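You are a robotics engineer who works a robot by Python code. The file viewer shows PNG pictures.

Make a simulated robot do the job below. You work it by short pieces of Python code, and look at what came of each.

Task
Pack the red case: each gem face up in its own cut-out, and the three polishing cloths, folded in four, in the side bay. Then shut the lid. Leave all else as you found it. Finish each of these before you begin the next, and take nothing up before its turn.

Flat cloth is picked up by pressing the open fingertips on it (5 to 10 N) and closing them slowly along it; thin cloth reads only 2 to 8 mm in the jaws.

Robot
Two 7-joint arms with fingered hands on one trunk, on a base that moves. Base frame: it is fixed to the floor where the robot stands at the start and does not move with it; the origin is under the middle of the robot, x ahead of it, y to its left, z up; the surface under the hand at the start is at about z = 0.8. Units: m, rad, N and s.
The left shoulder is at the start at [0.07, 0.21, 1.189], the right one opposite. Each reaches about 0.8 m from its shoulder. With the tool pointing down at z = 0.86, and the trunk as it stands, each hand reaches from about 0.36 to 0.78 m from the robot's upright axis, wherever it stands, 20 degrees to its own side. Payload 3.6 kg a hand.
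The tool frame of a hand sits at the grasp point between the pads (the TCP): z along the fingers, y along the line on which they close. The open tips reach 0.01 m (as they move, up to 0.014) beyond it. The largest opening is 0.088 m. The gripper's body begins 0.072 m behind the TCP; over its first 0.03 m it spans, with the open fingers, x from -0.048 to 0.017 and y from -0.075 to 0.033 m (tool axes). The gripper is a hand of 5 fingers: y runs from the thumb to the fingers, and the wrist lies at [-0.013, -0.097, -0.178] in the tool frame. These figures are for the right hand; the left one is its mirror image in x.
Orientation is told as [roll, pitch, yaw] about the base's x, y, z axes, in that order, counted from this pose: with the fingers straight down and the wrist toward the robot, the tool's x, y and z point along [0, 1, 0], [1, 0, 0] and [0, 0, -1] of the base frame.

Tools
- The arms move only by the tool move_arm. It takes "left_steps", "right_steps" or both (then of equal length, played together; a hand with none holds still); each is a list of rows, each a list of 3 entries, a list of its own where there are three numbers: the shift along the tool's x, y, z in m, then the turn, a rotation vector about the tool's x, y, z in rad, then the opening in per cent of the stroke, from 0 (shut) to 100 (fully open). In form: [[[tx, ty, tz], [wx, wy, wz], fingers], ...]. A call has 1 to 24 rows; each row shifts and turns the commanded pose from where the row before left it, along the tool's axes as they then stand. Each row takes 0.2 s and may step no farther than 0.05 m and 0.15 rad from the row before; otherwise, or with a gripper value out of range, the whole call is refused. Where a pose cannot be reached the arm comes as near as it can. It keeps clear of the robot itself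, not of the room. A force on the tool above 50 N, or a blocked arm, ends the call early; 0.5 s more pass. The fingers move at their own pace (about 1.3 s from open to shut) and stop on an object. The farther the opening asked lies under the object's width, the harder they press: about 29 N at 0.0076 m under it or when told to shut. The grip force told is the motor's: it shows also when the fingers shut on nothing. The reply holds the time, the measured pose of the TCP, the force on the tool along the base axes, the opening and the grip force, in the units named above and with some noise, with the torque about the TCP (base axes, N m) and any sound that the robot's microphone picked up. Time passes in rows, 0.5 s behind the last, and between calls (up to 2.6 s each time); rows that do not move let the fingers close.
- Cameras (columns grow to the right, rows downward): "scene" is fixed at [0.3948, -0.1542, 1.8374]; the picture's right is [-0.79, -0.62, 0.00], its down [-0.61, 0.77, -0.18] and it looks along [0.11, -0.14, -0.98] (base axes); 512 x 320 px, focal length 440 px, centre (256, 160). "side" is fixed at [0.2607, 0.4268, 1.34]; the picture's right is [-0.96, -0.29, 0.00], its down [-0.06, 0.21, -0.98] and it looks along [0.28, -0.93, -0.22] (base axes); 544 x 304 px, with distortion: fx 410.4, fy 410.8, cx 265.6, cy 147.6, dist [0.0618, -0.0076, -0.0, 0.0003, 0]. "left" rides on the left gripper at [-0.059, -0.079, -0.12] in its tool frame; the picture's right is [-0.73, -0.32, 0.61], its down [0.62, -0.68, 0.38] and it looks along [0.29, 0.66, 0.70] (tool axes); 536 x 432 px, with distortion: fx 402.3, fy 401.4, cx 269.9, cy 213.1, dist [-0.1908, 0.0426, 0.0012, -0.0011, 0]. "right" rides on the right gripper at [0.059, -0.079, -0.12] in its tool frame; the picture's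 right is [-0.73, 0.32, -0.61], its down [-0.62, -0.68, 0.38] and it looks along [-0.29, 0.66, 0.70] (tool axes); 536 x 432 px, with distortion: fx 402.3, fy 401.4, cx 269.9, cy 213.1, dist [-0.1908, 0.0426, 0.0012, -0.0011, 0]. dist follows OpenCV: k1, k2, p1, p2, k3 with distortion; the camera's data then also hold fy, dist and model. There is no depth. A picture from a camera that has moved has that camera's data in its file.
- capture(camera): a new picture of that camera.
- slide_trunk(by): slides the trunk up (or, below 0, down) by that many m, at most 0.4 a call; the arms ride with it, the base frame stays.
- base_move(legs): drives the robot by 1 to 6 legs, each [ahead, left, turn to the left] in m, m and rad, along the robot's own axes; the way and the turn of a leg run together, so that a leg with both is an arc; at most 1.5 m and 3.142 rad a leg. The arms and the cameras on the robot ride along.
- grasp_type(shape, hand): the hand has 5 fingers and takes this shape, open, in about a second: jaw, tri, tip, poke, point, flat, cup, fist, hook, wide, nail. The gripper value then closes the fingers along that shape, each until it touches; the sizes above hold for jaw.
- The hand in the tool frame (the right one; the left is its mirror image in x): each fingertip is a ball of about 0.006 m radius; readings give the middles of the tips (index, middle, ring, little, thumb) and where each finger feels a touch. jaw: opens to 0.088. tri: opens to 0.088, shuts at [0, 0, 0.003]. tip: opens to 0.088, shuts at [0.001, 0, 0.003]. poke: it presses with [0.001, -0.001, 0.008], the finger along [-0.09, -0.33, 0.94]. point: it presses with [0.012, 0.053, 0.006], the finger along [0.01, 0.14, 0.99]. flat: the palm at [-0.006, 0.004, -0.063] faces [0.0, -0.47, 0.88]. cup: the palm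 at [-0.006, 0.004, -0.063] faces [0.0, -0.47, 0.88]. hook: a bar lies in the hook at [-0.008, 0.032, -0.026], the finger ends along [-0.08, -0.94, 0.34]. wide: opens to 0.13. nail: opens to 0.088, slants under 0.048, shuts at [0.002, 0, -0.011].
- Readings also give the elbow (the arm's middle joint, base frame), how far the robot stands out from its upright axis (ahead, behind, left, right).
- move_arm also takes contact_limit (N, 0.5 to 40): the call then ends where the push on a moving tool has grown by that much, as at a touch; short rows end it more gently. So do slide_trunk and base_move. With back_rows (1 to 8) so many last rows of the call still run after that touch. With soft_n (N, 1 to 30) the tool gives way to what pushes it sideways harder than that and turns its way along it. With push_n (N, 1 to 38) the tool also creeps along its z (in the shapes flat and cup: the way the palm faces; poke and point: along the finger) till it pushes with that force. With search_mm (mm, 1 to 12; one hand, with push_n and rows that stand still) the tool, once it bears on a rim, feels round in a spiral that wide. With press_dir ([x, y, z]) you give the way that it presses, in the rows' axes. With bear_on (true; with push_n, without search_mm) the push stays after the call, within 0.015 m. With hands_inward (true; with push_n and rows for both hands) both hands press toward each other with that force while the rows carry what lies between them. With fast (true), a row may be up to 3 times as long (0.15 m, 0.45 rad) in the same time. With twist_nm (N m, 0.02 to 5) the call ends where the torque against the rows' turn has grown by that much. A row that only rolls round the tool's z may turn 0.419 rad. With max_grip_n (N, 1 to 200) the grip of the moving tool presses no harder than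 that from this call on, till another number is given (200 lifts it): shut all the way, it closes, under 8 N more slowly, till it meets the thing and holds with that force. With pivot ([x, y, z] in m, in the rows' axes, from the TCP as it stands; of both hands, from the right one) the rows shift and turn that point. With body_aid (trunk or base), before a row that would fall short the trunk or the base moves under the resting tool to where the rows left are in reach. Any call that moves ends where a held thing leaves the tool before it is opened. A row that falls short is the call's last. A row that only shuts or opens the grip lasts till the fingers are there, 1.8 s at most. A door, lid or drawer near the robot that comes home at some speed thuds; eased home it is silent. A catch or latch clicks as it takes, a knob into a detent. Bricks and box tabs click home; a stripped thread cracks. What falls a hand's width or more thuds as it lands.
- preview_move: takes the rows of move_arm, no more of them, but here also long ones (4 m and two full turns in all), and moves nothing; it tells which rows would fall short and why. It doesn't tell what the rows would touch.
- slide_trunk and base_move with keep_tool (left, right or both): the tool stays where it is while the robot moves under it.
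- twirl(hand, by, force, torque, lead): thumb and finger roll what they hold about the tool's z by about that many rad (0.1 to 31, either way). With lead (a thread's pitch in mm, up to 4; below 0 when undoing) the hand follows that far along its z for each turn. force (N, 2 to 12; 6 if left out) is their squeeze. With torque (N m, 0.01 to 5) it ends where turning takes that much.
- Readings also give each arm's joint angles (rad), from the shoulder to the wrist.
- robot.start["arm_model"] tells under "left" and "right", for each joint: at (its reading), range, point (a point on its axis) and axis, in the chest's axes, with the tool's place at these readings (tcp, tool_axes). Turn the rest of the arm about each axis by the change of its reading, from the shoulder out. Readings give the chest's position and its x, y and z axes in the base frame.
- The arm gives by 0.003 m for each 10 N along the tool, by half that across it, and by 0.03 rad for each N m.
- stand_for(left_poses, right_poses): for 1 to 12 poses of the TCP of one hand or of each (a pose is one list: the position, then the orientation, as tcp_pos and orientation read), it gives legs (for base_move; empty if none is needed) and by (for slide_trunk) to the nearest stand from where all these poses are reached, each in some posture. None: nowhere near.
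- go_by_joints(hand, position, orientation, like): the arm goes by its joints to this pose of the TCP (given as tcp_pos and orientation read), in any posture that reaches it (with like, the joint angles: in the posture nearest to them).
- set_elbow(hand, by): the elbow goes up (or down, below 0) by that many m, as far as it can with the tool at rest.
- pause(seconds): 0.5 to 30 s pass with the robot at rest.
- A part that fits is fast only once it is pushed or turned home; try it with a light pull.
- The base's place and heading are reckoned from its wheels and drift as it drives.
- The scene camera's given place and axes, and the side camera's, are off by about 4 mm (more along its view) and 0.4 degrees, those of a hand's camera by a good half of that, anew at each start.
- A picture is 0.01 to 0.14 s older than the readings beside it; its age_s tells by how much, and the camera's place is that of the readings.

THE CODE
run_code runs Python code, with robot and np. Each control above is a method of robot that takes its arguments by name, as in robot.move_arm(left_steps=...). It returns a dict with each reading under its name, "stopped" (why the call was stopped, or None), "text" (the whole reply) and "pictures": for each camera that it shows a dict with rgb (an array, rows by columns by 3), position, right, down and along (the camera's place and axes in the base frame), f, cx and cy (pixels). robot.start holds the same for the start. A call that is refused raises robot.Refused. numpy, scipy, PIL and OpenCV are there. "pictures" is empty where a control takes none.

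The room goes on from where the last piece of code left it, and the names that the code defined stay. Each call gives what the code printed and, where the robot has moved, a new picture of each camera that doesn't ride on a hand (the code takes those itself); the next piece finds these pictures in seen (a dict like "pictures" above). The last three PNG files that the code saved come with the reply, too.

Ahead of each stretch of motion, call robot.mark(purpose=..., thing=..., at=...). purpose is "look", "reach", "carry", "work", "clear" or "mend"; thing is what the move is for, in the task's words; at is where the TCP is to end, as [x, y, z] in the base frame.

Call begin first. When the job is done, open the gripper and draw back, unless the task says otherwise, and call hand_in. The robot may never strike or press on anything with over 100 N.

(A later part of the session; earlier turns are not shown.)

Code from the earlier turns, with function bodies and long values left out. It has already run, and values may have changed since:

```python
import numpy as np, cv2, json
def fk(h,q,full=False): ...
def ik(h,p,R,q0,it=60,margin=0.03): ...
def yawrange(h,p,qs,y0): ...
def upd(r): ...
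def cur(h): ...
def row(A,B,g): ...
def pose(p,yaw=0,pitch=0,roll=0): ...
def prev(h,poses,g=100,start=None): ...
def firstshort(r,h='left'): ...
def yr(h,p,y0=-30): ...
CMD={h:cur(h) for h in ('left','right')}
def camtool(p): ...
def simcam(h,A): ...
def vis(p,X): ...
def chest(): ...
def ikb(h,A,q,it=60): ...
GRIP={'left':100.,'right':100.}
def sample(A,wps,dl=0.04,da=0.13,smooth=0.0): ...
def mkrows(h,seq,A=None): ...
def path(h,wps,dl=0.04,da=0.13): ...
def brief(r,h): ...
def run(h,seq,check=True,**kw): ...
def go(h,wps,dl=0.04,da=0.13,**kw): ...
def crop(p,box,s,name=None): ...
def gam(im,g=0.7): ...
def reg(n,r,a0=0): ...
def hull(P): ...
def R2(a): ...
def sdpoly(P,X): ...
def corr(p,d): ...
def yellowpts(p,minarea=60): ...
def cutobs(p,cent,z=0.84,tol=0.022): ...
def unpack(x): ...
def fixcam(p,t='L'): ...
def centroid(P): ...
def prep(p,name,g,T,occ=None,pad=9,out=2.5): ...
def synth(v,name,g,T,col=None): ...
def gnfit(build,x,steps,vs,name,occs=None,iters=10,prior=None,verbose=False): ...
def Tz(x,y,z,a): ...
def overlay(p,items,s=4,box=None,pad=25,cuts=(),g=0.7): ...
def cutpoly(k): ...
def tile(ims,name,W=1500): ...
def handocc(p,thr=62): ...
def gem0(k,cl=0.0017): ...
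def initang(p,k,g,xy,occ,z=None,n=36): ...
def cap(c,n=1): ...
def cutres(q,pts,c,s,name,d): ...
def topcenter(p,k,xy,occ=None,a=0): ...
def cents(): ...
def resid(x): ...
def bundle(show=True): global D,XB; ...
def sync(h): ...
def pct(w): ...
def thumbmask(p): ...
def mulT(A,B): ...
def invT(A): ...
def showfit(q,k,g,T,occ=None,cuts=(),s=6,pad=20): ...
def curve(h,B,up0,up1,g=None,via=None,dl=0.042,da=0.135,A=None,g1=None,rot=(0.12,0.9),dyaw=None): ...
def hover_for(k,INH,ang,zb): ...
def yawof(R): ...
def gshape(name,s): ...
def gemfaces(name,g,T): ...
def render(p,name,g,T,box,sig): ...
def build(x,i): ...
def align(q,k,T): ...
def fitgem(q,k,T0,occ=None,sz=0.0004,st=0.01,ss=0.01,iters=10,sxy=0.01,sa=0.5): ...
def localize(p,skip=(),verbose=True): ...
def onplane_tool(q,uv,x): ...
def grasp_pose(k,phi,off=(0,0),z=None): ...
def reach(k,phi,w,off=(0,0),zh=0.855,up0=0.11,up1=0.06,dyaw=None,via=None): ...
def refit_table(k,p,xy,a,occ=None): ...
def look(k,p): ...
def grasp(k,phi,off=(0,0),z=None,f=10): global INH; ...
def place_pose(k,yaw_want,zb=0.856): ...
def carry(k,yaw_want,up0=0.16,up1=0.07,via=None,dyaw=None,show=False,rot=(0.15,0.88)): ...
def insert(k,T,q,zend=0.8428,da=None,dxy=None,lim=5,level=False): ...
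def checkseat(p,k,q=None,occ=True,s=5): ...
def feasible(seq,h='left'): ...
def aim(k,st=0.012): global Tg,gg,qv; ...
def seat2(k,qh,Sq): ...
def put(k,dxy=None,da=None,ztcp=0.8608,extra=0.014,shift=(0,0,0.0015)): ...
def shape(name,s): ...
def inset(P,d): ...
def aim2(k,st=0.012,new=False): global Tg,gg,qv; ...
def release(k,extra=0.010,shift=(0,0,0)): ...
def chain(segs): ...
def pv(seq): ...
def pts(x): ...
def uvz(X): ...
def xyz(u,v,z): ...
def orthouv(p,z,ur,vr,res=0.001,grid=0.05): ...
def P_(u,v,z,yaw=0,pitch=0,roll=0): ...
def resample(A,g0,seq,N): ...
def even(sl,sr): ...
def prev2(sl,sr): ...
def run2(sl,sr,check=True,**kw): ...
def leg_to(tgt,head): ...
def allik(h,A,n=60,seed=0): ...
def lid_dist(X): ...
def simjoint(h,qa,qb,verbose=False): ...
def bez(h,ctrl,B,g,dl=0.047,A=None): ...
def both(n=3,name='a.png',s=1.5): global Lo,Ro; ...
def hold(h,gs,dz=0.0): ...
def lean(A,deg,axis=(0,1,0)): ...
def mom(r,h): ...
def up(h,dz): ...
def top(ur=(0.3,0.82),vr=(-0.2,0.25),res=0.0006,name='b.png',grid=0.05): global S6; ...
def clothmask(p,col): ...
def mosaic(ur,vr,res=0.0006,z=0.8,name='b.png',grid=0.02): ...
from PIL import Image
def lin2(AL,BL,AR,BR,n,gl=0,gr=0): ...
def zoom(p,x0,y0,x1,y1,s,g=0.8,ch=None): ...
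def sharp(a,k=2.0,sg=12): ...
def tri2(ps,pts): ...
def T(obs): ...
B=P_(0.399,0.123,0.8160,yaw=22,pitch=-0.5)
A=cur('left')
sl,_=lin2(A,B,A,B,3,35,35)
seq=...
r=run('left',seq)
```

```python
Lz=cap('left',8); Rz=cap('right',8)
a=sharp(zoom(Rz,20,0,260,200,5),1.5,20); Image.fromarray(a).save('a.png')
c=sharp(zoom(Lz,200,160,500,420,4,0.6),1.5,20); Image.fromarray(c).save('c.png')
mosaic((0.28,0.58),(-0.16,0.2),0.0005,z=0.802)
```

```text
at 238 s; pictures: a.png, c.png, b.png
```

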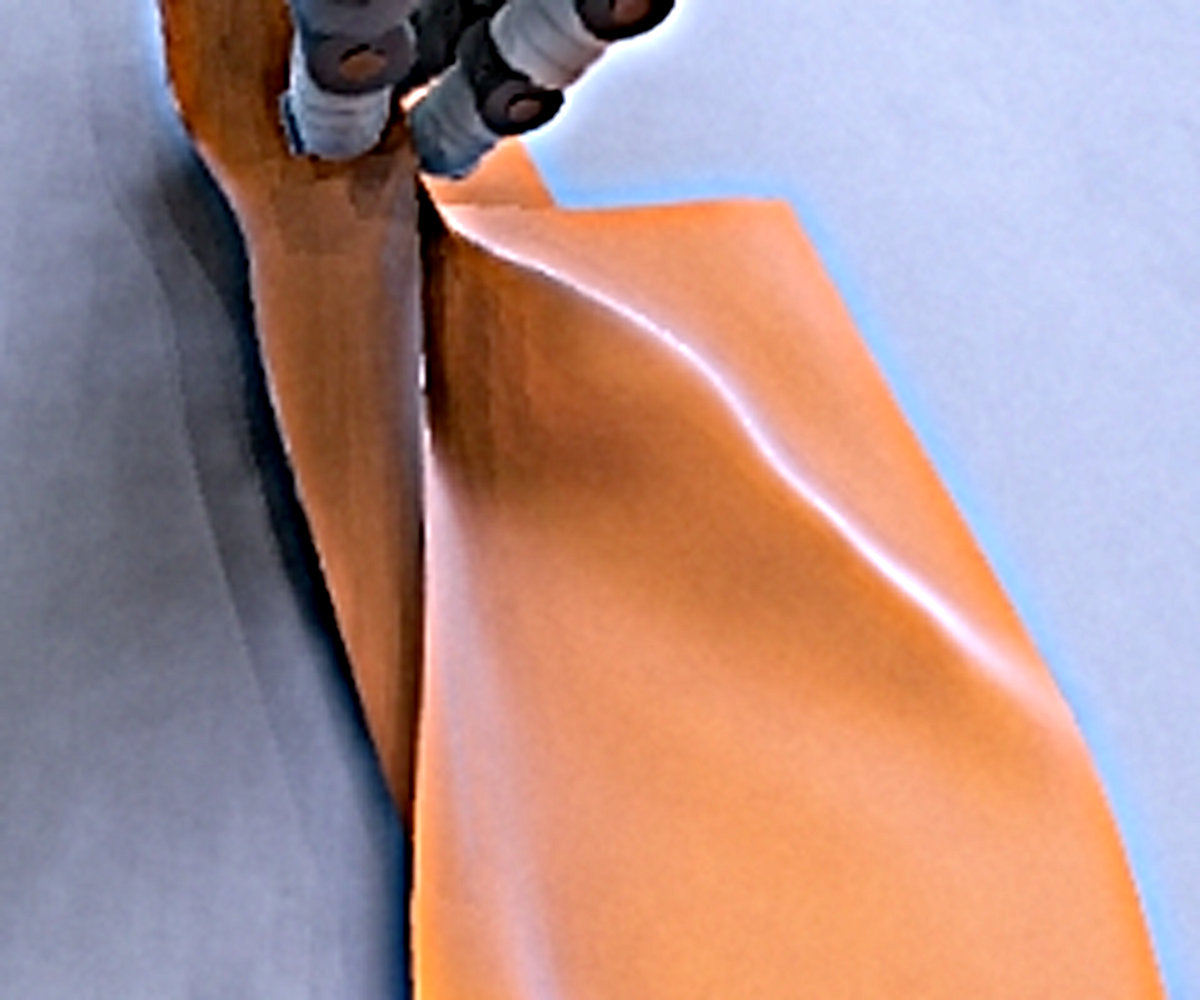

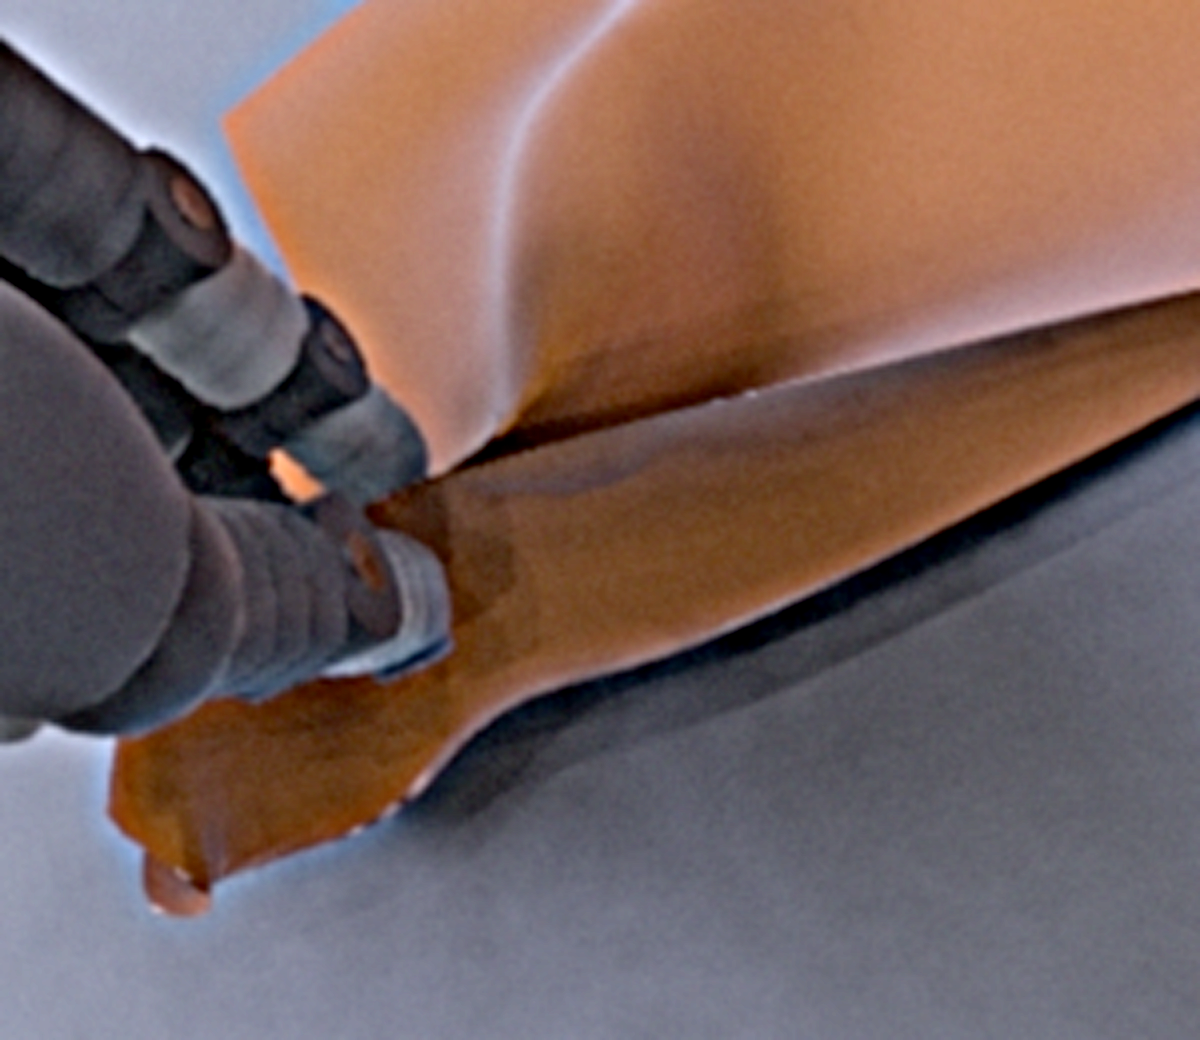

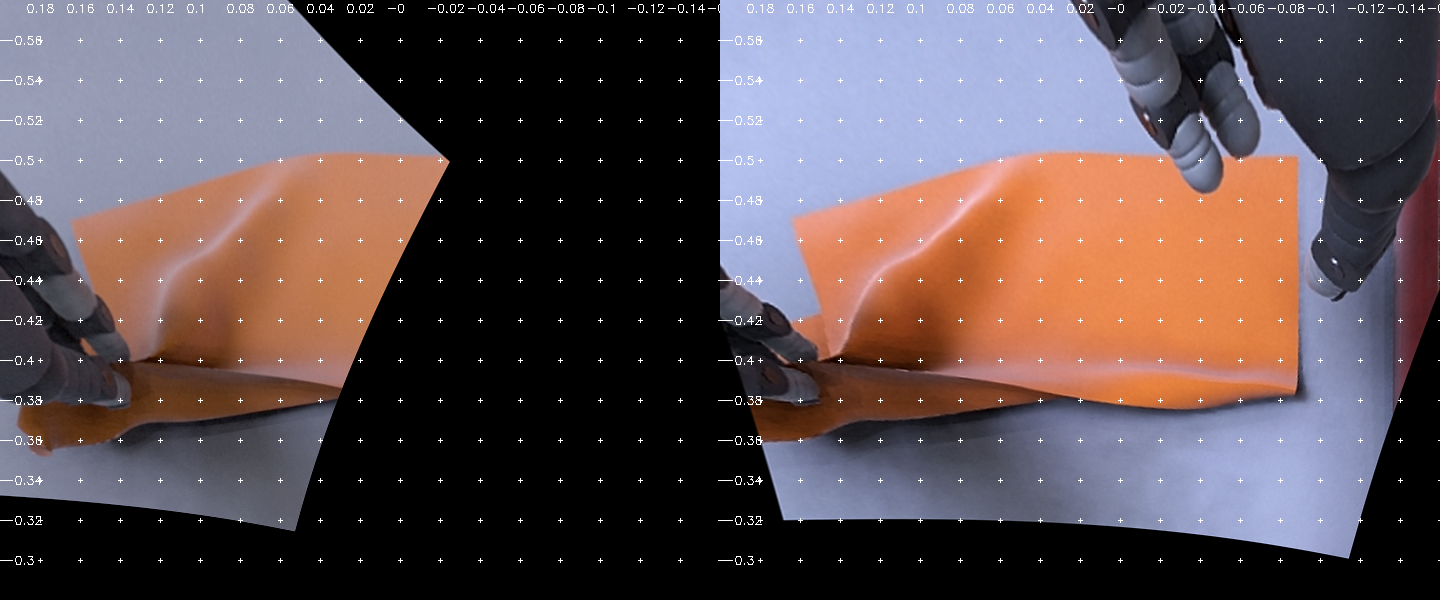

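```python
seq=[(P_(u,v,z,yaw=y,pitch=-0.5),0) for u,v,z,y in [(0.366,0.122,0.848,18),(0.352,0.121,0.846,17),(0.338,0.120,0.842,16)]]
r=run('left',seq)
print(r['left_fingertips'],r['left_joint angles'])
both(3)
mosaic((0.26,0.56),(-0.16,0.2),0.0005,z=0.802)
```

```text
left t 239.4 pos [0.323 0.157 0.84 ] rpy [-0.2 -0.6 22.2] err mm [-0.   0.4 -2.5] deg [-0.1 -0.1 -0.2] F [-0.1, -1.6, -0.6] w 0.0 gf 6.9 stop None
    ["left joints allow a turn about the tool's z of: [1.571, -0.349]"]
[[-0.0061, 0.0052, 0.0036], [0.0084, 0.0018, 0.0056], [0.0225, -0.0014, -0.0001], [0.0367, 0.0006, -0.0101], [0.0, -0.0075, 0.0042]] [1.758, 0.159, -2.489, 2.332, 0.67, -1.414, 2.742]
at 239 s; pictures: scene, side, a.png, b.png
```

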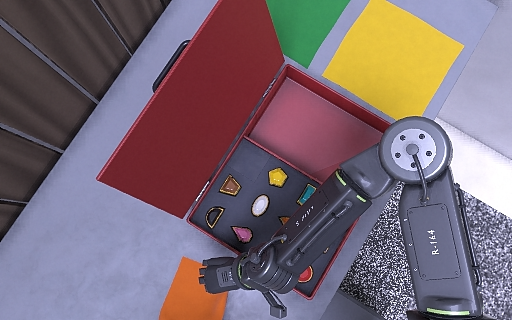

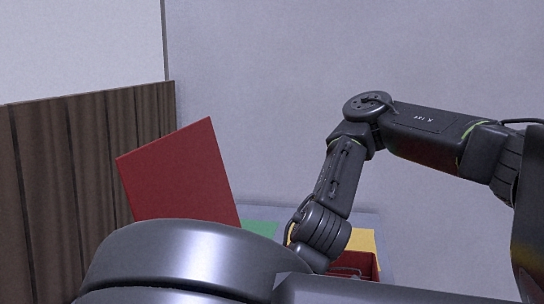

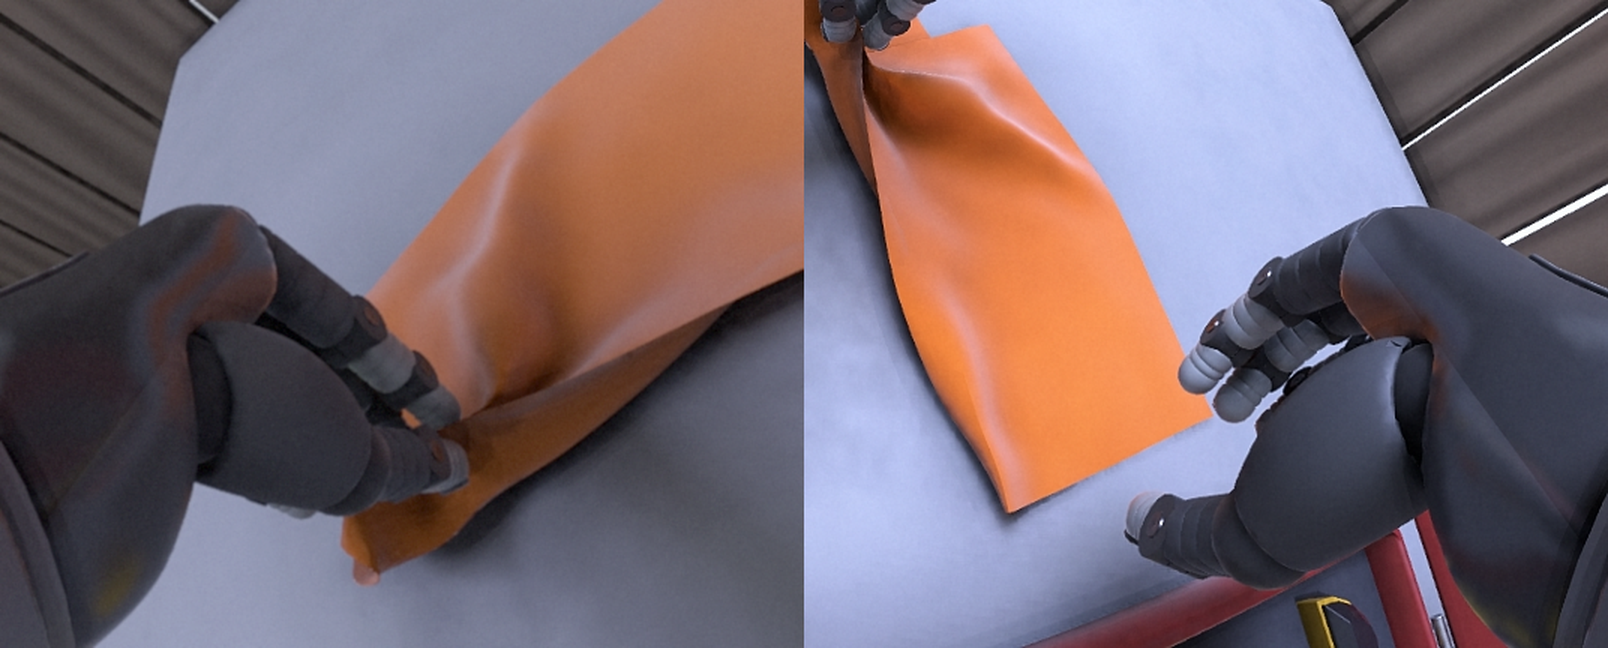

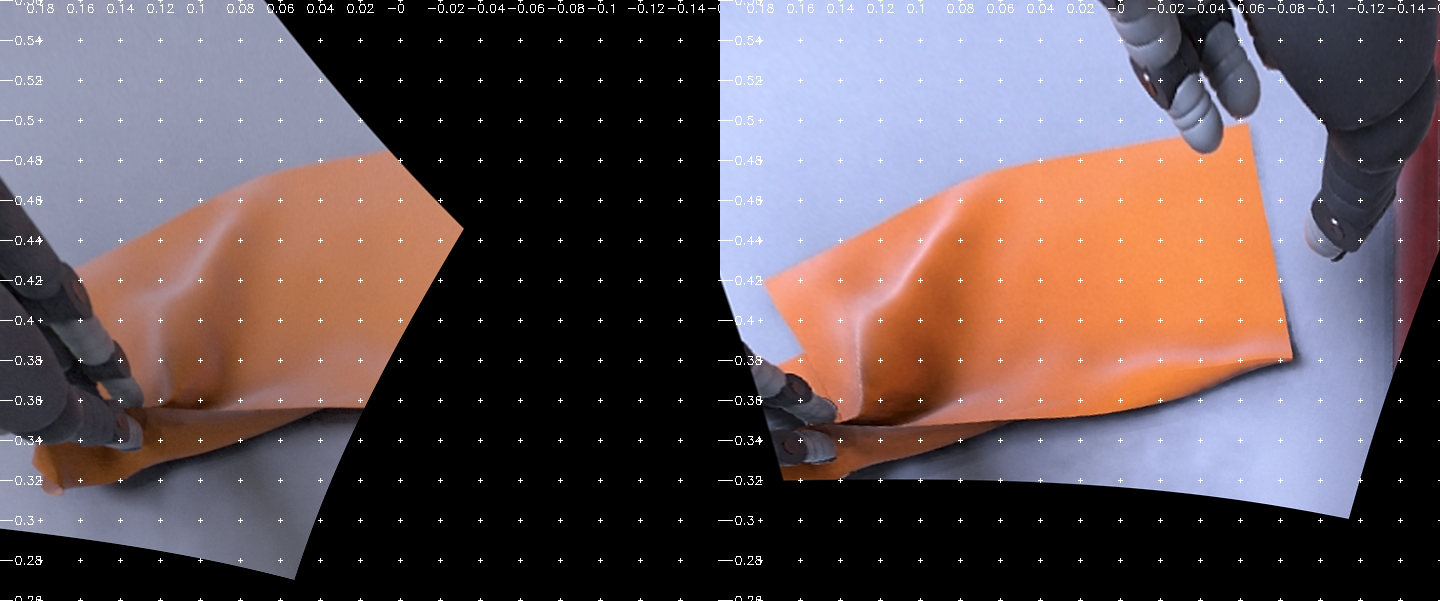

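```python
seq=[(P_(u,v,z,yaw=y,pitch=-0.5),g) for u,v,z,y,g in [(0.335,0.122,0.830,12,0),(0.332,0.124,0.819,9,0),(0.332,0.124,0.819,9,40),(0.332,0.124,0.819,9,40),(0.334,0.126,0.835,6,40),(0.338,0.134,0.860,0,40),(0.342,0.150,0.880,-7,40),(0.346,0.170,0.892,-14,35),(0.35,0.19,0.90,-21,30),(0.353,0.205,0.903,-28,30),(0.356,0.22,0.905,-35,30),(0.358,0.23,0.905,-42,30),(0.36,0.238,0.905,-49,30),(0.36,0.245,0.905,-56,30)]]
robot.mark(purpose='mend',thing='orange polishing cloth',at=list(map(float,seq[-1][0][0])))
r=run('left',seq)
print(r['left_joint angles'],r['left_elbow'])
both(3)
mosaic((0.26,0.56),(-0.12,0.24),0.0005,z=0.802)
```

```text
NOT MOVED: left hand would fall short: row 8 (row 8: joint 3, 4 at its end (1 is at the shoulder); short by 0.008 m and 0.035 rad; another posture of the arm reaches the last pose; with body_aid the robot looks for a place from which the rows are in reach)
left fingertips at the last pose, as now bent (base frame): [[0.33, 0.276, 0.898], [0.339, 0.288, 0.897], [0.348, 0.3, 0.902], [0.358, 0.307, 0.912], [0.326, 0.29, 0.898]]
Traceback (most recent call last):
  File "code121", line 4, in <module>
    print(r['left_joint angles'],r['left_elbow'])
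          ~^^^^^^^^^^^^^^^^^^^^^
TypeError: 'NoneType' object is not subscriptable
at 239 s; pictures: scene, side
```

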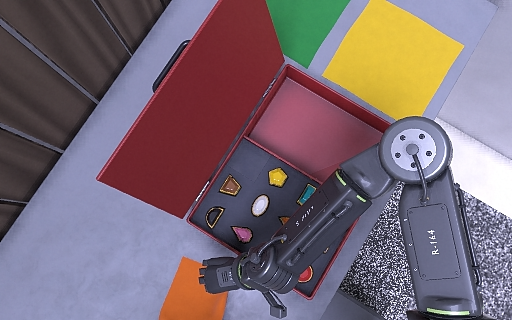

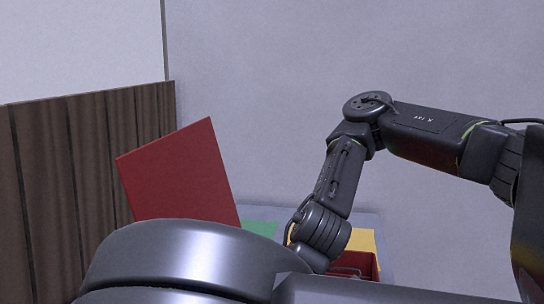

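```python
W=[(0.337,0.122,0.830,12,0),(0.336,0.124,0.819,8,0),(0.336,0.124,0.819,8,40),(0.336,0.124,0.819,8,40),(0.339,0.125,0.836,3,40),(0.352,0.130,0.856,-4,40),(0.368,0.142,0.872,-11,40),(0.38,0.160,0.883,-18,35),(0.386,0.18,0.89,-25,30),(0.388,0.197,0.893,-32,30),(0.388,0.212,0.895,-39,30),(0.386,0.225,0.895,-46,30),(0.384,0.235,0.895,-53,30),(0.382,0.243,0.895,-60,30)]
seq=[(P_(u,v,z,yaw=y,pitch=-0.5),g) for u,v,z,y,g in W]
robot.mark(purpose='mend',thing='orange polishing cloth',at=list(map(float,seq[-1][0][0])))
r=run('left',seq)
if r:
    print(r['left_joint angles'],r['left_elbow'])
    both(3)
    mosaic((0.26,0.56),(-0.12,0.24),0.0005,z=0.802)
```

```text
left t 243.4 pos [0.353 0.285 0.892] rpy [ -0.1  -0.5 -53.8] err mm [ 0.7  0.7 -2.7] deg [-0.1  0.1 -0.2] F [0.3, -0.6, -0.1] w 0.0261 gf 0.2 stop None
    ["left joints allow a turn about the tool's z of: [0.0, 0.0]"]
[2.026, 1.182, -2.56, 2.176, 1.525, -0.365, -0.202] [0.123, 0.537, 1.226]
at 243 s; pictures: scene, side, a.png, b.png
```

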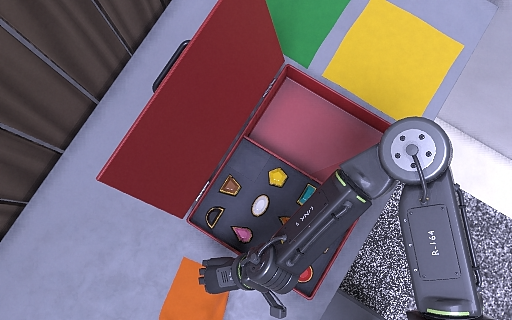

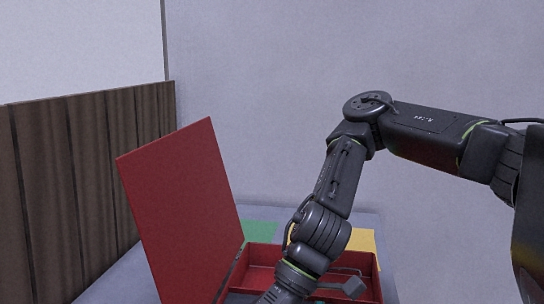

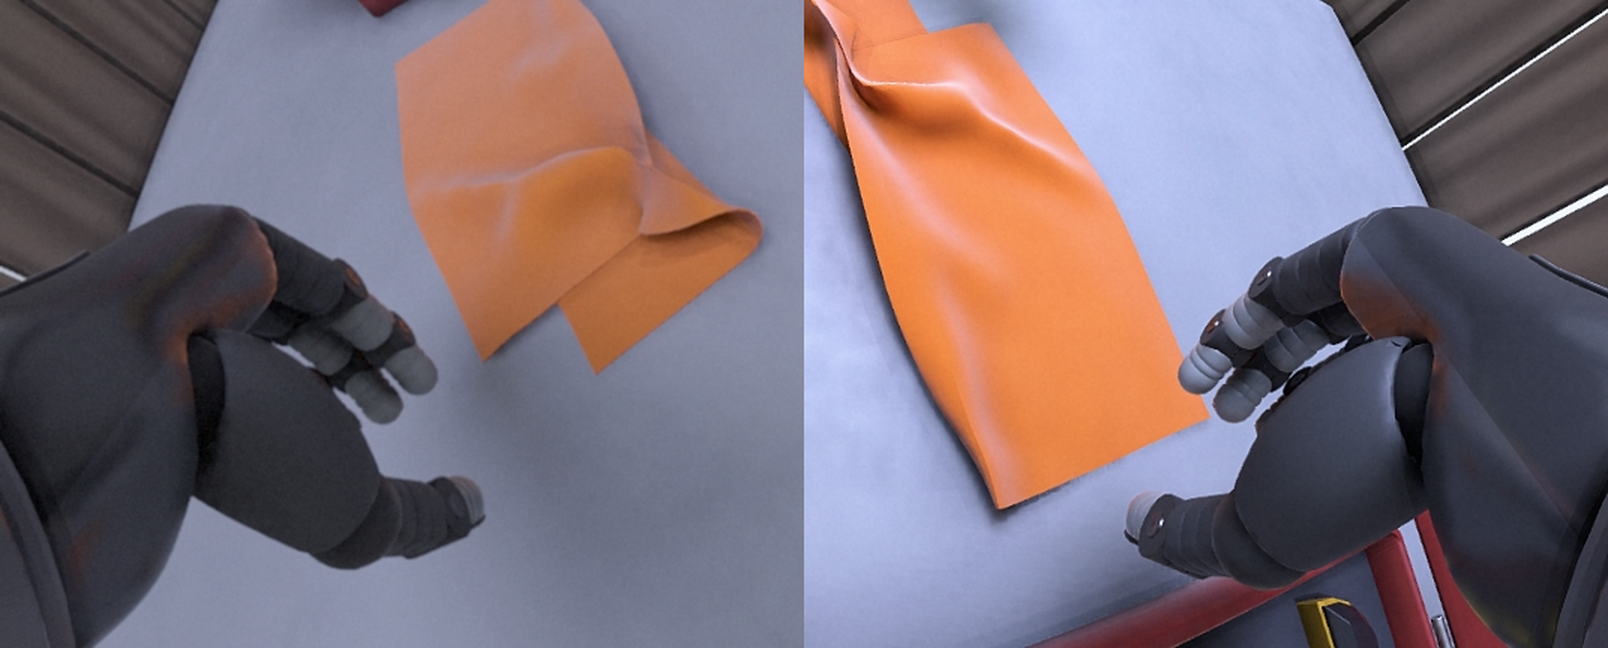

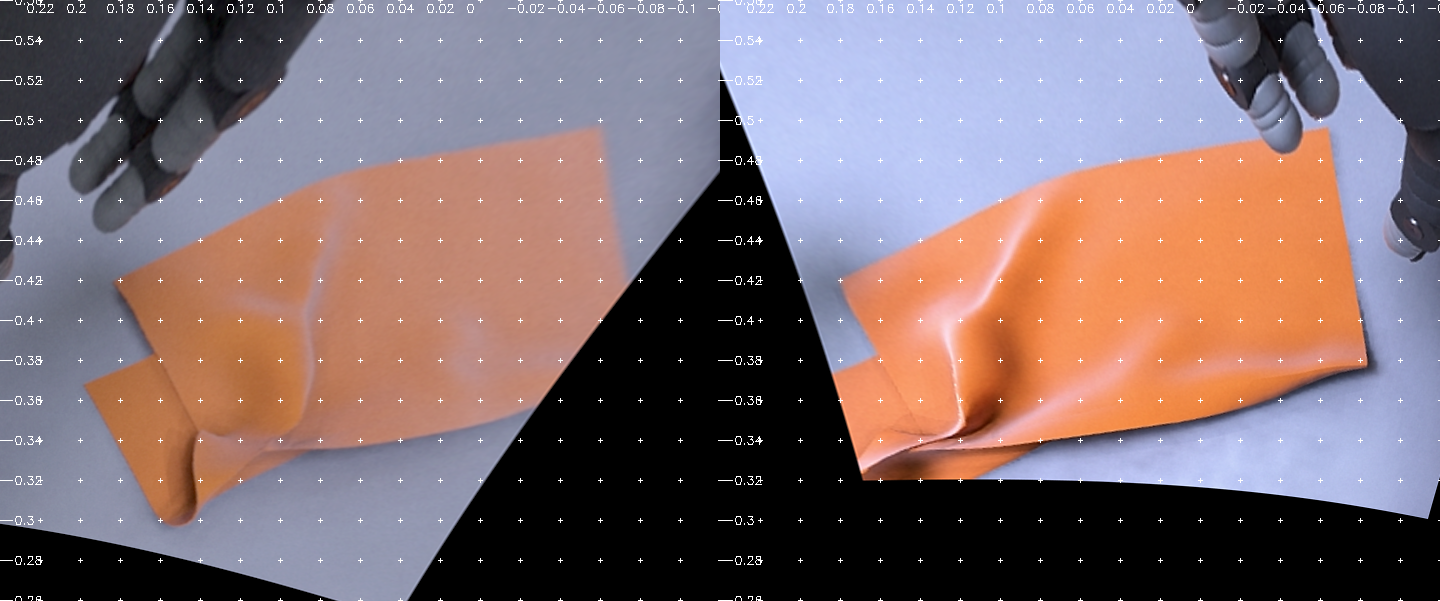

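```python
AL=cur('left');AR=cur('right')
BR=P_(0.4167,0.1487,0.828,yaw=118,pitch=-0.5)
sr=curve('right',BR,0.0,0.05,g=30)
BL=P_(0.385,0.295,0.895,yaw=-60,pitch=-0.5)
n=len(sr)
sl,_=lin2(AL,BL,AL,BL,4,30,30); sl=sl+[sl[-1]]*(n-4)
print(n,[np.round(uvz(s[0][0]),3) for s in sr])
print(prev2(sl,sr))
```

```text
12 [array([ 0.393, -0.062,  0.911]), array([ 0.396, -0.031,  0.905]), array([ 0.399, -0.009,  0.9  ]), array([0.401, 0.009, 0.896]), array([0.403, 0.026, 0.892]), array([0.405, 0.042, 0.887]), array([0.406, 0.058, 0.883]), array([0.408, 0.074, 0.878]), array([0.41 , 0.092, 0.871]), array([0.412, 0.112, 0.863]), array([0.415, 0.137, 0.847]), array([0.417, 0.149, 0.828])]
['every row is in reach']
at 243 s; pictures: scene, side
```

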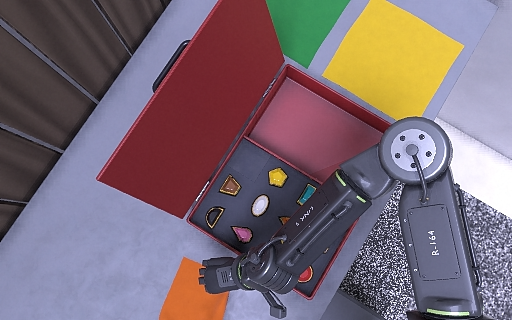

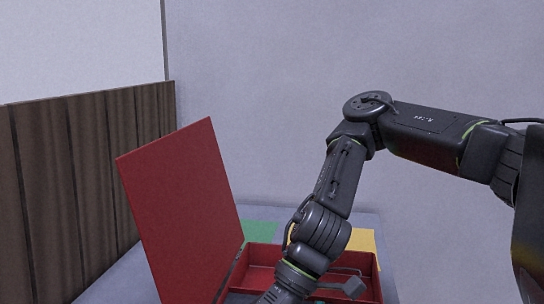

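```python
robot.mark(purpose='mend',thing='orange polishing cloth (upper corner)',at=list(map(float,xyz(0.4167,0.1487,0.81))))
r=run2(sl,sr)
both(3)
mosaic((0.26,0.56),(-0.06,0.26),0.0005,z=0.802)
```

```text
left uvz [0.386 0.296 0.892] err [ 1.1  1.  -3.3] rpy [ -0.1  -0.5 -53.9] F [0.1, -0.2, -0.1] w 0.0261 gf 0.0 elbow [0.132 0.541 1.193] touch None
right uvz [0.417 0.149 0.827] err [ 0.4  0.8 -0.7] rpy [ -0.1  -0.3 124.3] F [2.0, 0.1, 0.7] w 0.0272 gf 0.0 elbow [ 0.349 -0.175  1.112] touch None
t 247.1 stop None ['stands out: [0.55, 0.27, 0.58, 0.28]']
at 247 s; pictures: scene, side, a.png, b.png
```

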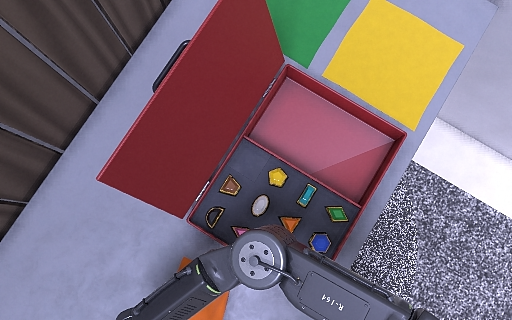

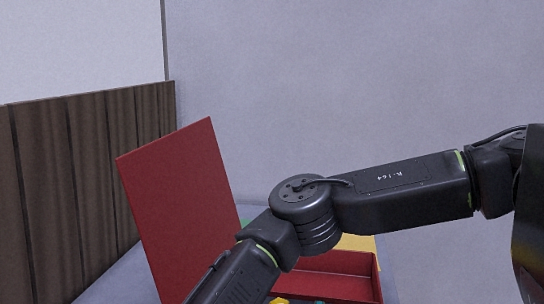

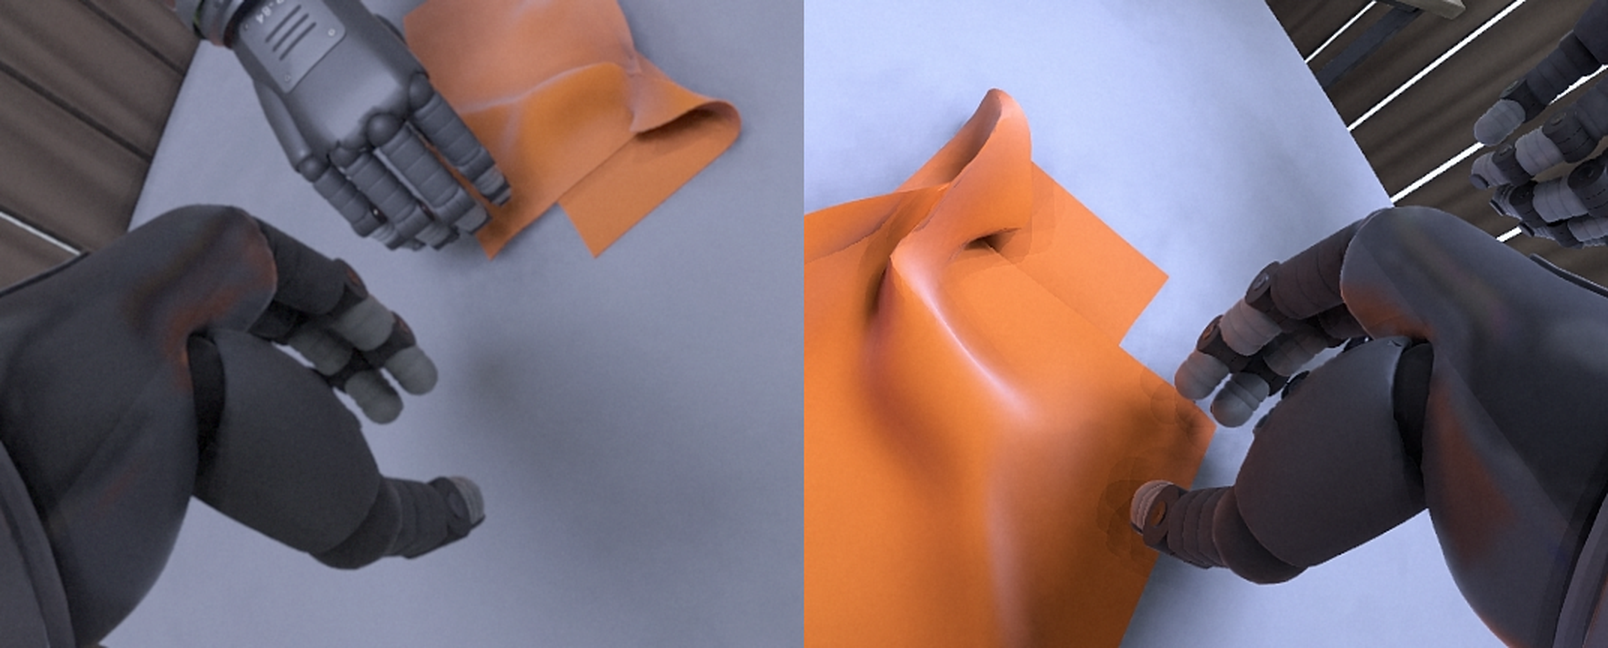

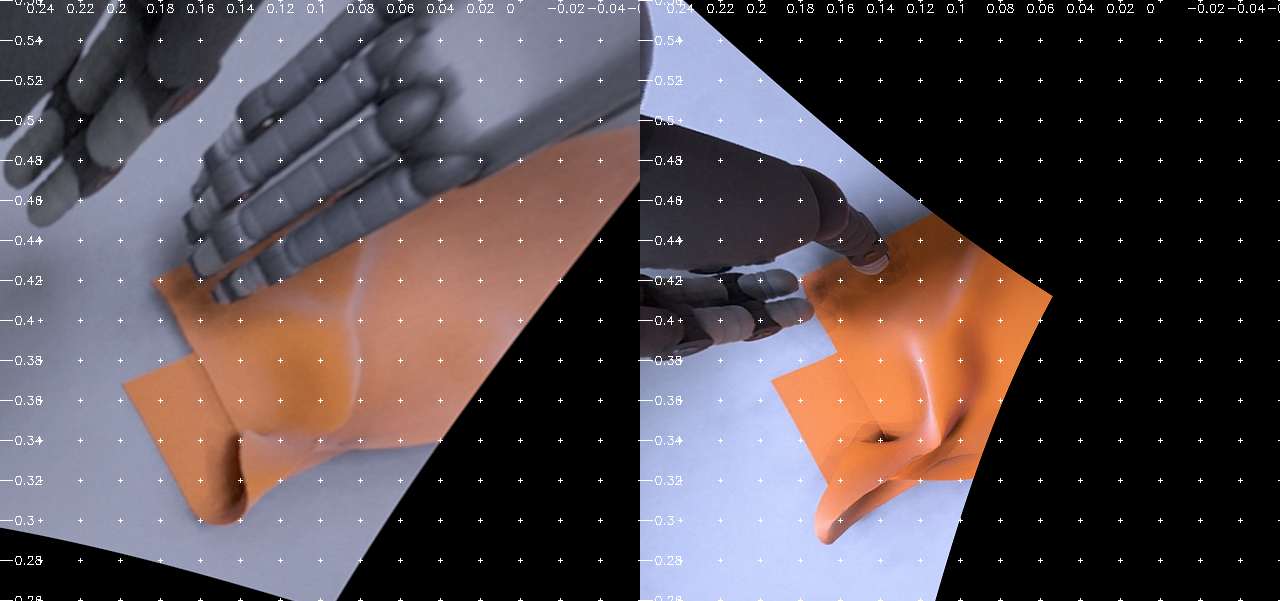

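```python
Z=[0,0,0]
def pinch(hs,g,push=7,mg=7,n=7):
    kw={h+'_steps':[[Z,Z,g]]*3 for h in hs}
    r=robot.move_arm(push_n=push,bear_on=True,**kw); upd(r)
    for h in hs: sync(h); print(h,'pressed',r['stopped'],uvz(r[h+'_tcp_pos']),r[h+'_force'],r[h+'_fingertips'])
    kw={h+'_steps':[[Z,Z,0]]*n for h in hs}
    r=robot.move_arm(push_n=push,max_grip_n=mg,**kw); upd(r)
    for h in hs:
        sync(h); GRIP[h]=0
        t=np.array(r[h+'_fingertips'])
        print(h,'shut',r['stopped'],uvz(r[h+'_tcp_pos']),r[h+'_force'],r[h+'_grip_width'],r[h+'_gripper_force'],'gaps',np.round(np.linalg.norm(t[:2]-t[4],axis=1),4),t.tolist())
    return r
r=run('right',[(P_(0.4162,0.147,0.819,yaw=118,pitch=-0.5),30),(P_(0.4162,0.147,0.8115,yaw=118,pitch=-0.5),30)])
r=pinch(['right'],30)
both(3)
```

```text
right t 248.1 pos [0.398 0.193 0.811] rpy [ -0.1  -0.3 124.3] err mm [ 1.   0.5 -0.5] deg [-0.1 -0.2 -0.1] F [1.9, 0.8, 1.0] w 0.0272 gf 0.1 stop None
    ["right joints allow a turn about the tool's z of: [0.524, -0.698]"]
right pressed None [0.417 0.147 0.81 ] [1.9, 1.0, 6.6] [[0.0053, 0.0195, 0.0029], [-0.009, 0.0191, 0.0023], [-0.0233, 0.0193, 0.0015], [-0.0361, 0.0224, -0.0105], [-0.0005, -0.0192, 0.0013]]
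right shut None [0.417 0.147 0.811] [2.8, -0.3, 8.1] 0.0 7.0 gaps [0.012 0.013] [[0.0049, 0.003, 0.0032], [-0.0092, 0.0006, 0.0032], [-0.0236, -0.0016, -0.0004], [-0.0365, -0.0001, -0.0103], [0.0, -0.0078, 0.0037]]
at 251 s; pictures: scene, side, a.png
```

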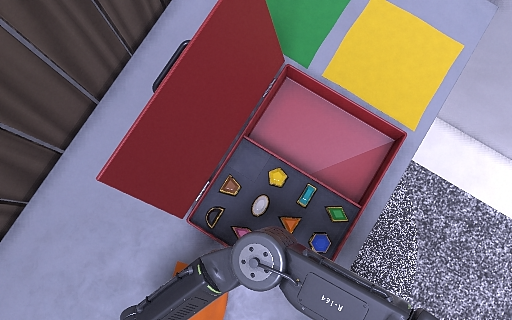

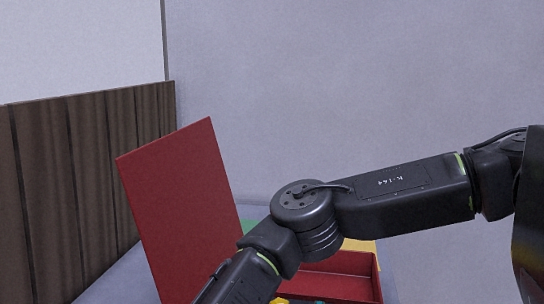

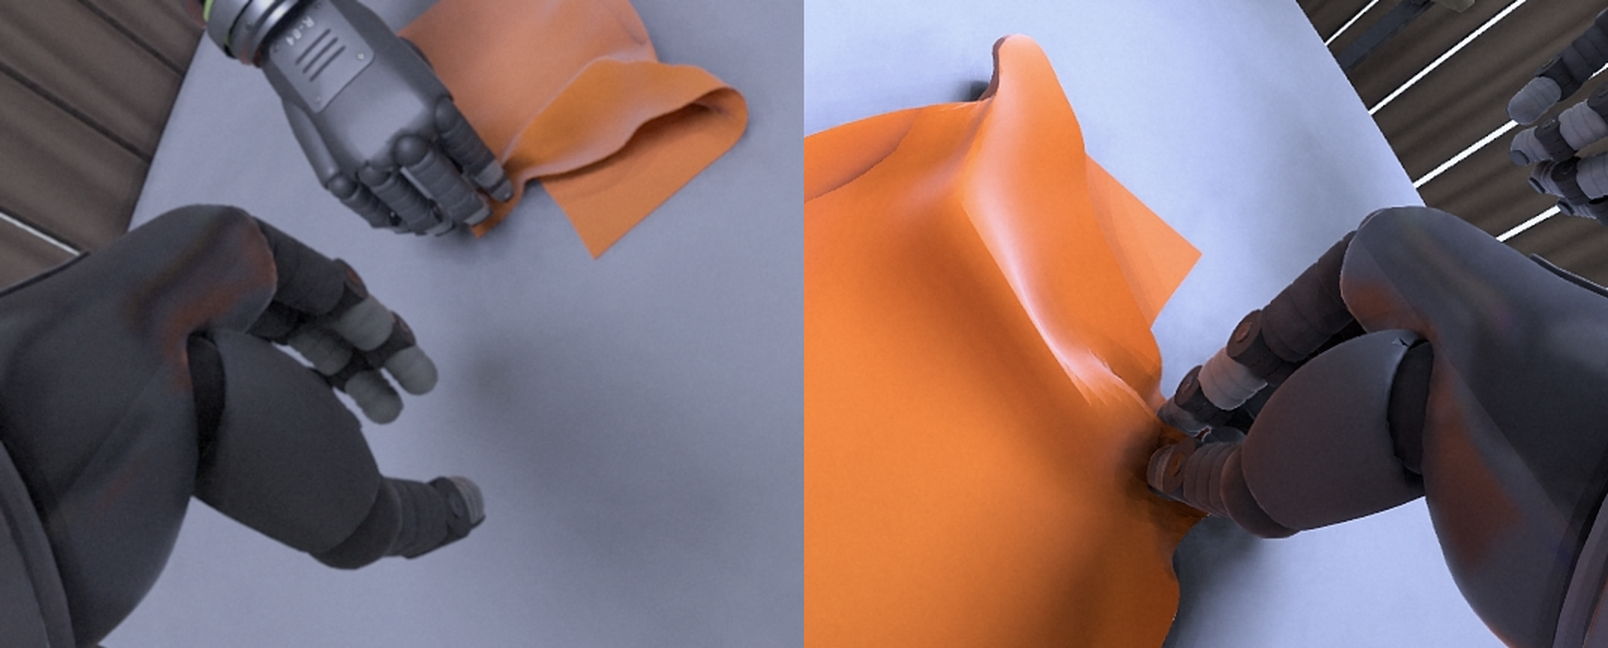

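```python
seq=[(P_(u,v,z,yaw=y,pitch=-0.5),0) for u,v,z,y in [(0.416,0.147,0.817,118),(0.416,0.146,0.826,118),(0.416,0.143,0.836,117),(0.416,0.138,0.846,115)]]
r=run('right',seq)
print(r['right_fingertips'])
both(3)
```

```text
right t 252.5 pos [0.398 0.184 0.843] rpy [  0.1  -0.4 121.4] err mm [-0.2  0.1 -2.9] deg [-0.1  0.   0. ] F [2.2, 0.2, 0.8] w 0.0 gf 7.3 stop None
    ["right joints allow a turn about the tool's z of: [0.349, -0.873]"]
[[0.0059, 0.0023, 0.004], [-0.009, 0.0012, 0.0035], [-0.0236, -0.0016, -0.0004], [-0.0365, -0.0001, -0.0103], [0.0, -0.0078, 0.0037]]
at 252 s; pictures: scene, side, a.png
```

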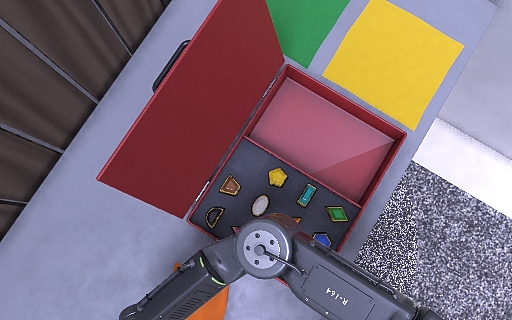

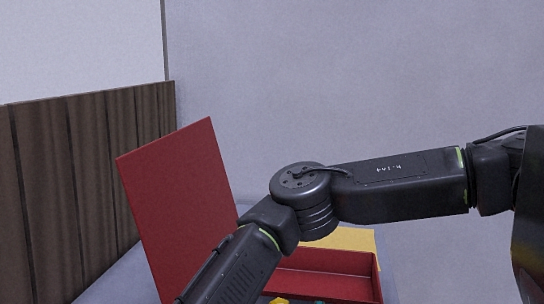

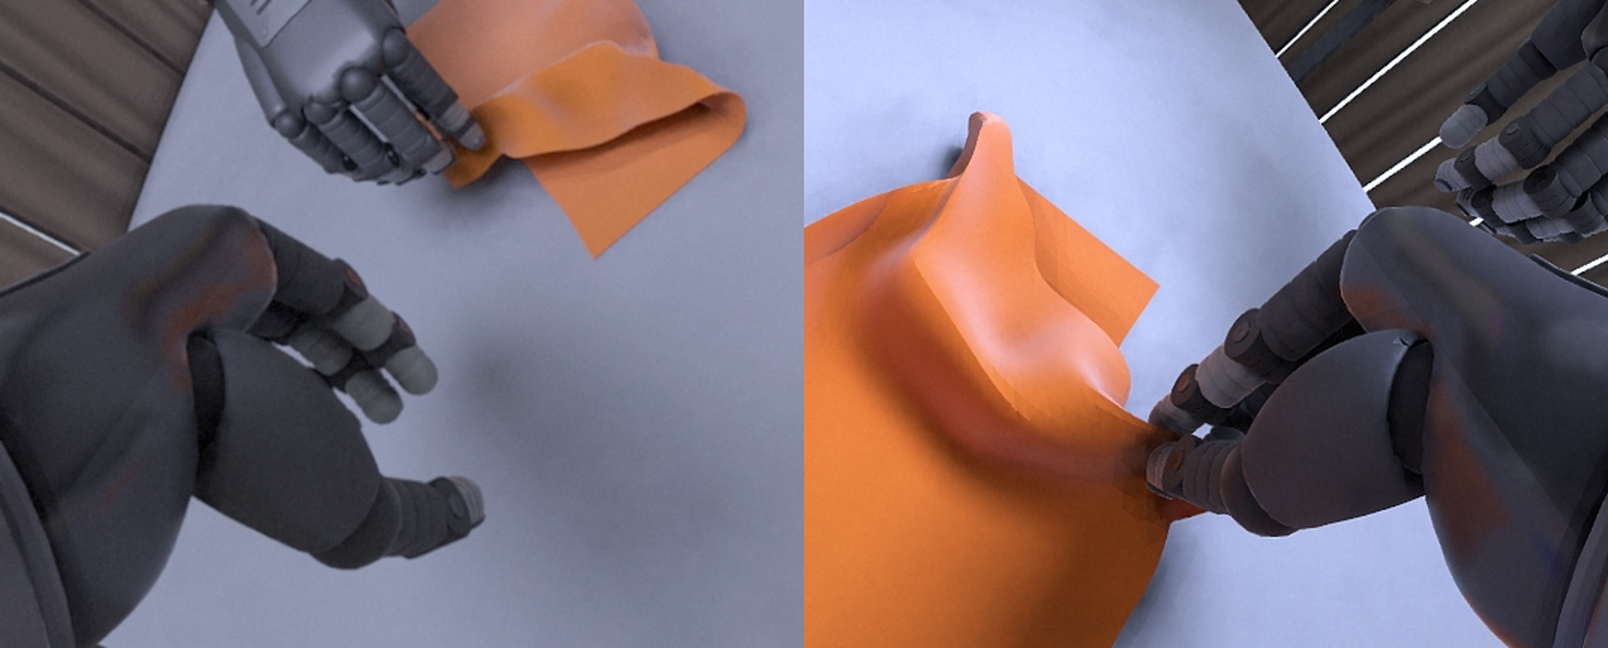

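```python
AL=cur('left');AR=cur('right')
BR=P_(0.385,0.048,0.878,yaw=80,pitch=-0.5)
BL=P_(0.365,0.166,0.832,yaw=-60,pitch=-0.5)
_,sr=lin2(AR,BR,AR,BR,6,0,0)
sl=curve('left',BL,0.0,0.04,g=30,dl=0.03)
n=max(len(sl)+2,len(sr))
sl=[(AL,30)]*(n-len(sl))+sl; sr=sr+[sr[-1]]*(n-len(sr))
robot.mark(purpose='mend',thing='orange polishing cloth (lower corner)',at=list(map(float,xyz(0.365,0.166,0.81))))
r=run2(sl,sr)
both(3)
mosaic((0.26,0.56),(-0.06,0.26),0.0005,z=0.802)
```

```text
left uvz [0.365 0.166 0.829] err [ 0.2 -0.4 -2.6] rpy [ -0.1  -0.6 -53.9] F [0.1, 0.2, 0.2] w 0.0261 gf 0.0 elbow [0.223 0.495 1.14 ] touch None
right uvz [0.385 0.048 0.876] err [ 0.   0.3 -2.4] rpy [ 0.3 -0.5 86.5] F [1.8, 0.9, 0.5] w 0.0 gf 7.1 elbow [ 0.339 -0.282  1.226] touch None
t 255.6 stop None ['stands out: [0.46, 0.27, 0.53, 0.39]']
at 256 s; pictures: scene, side, a.png, b.png
```

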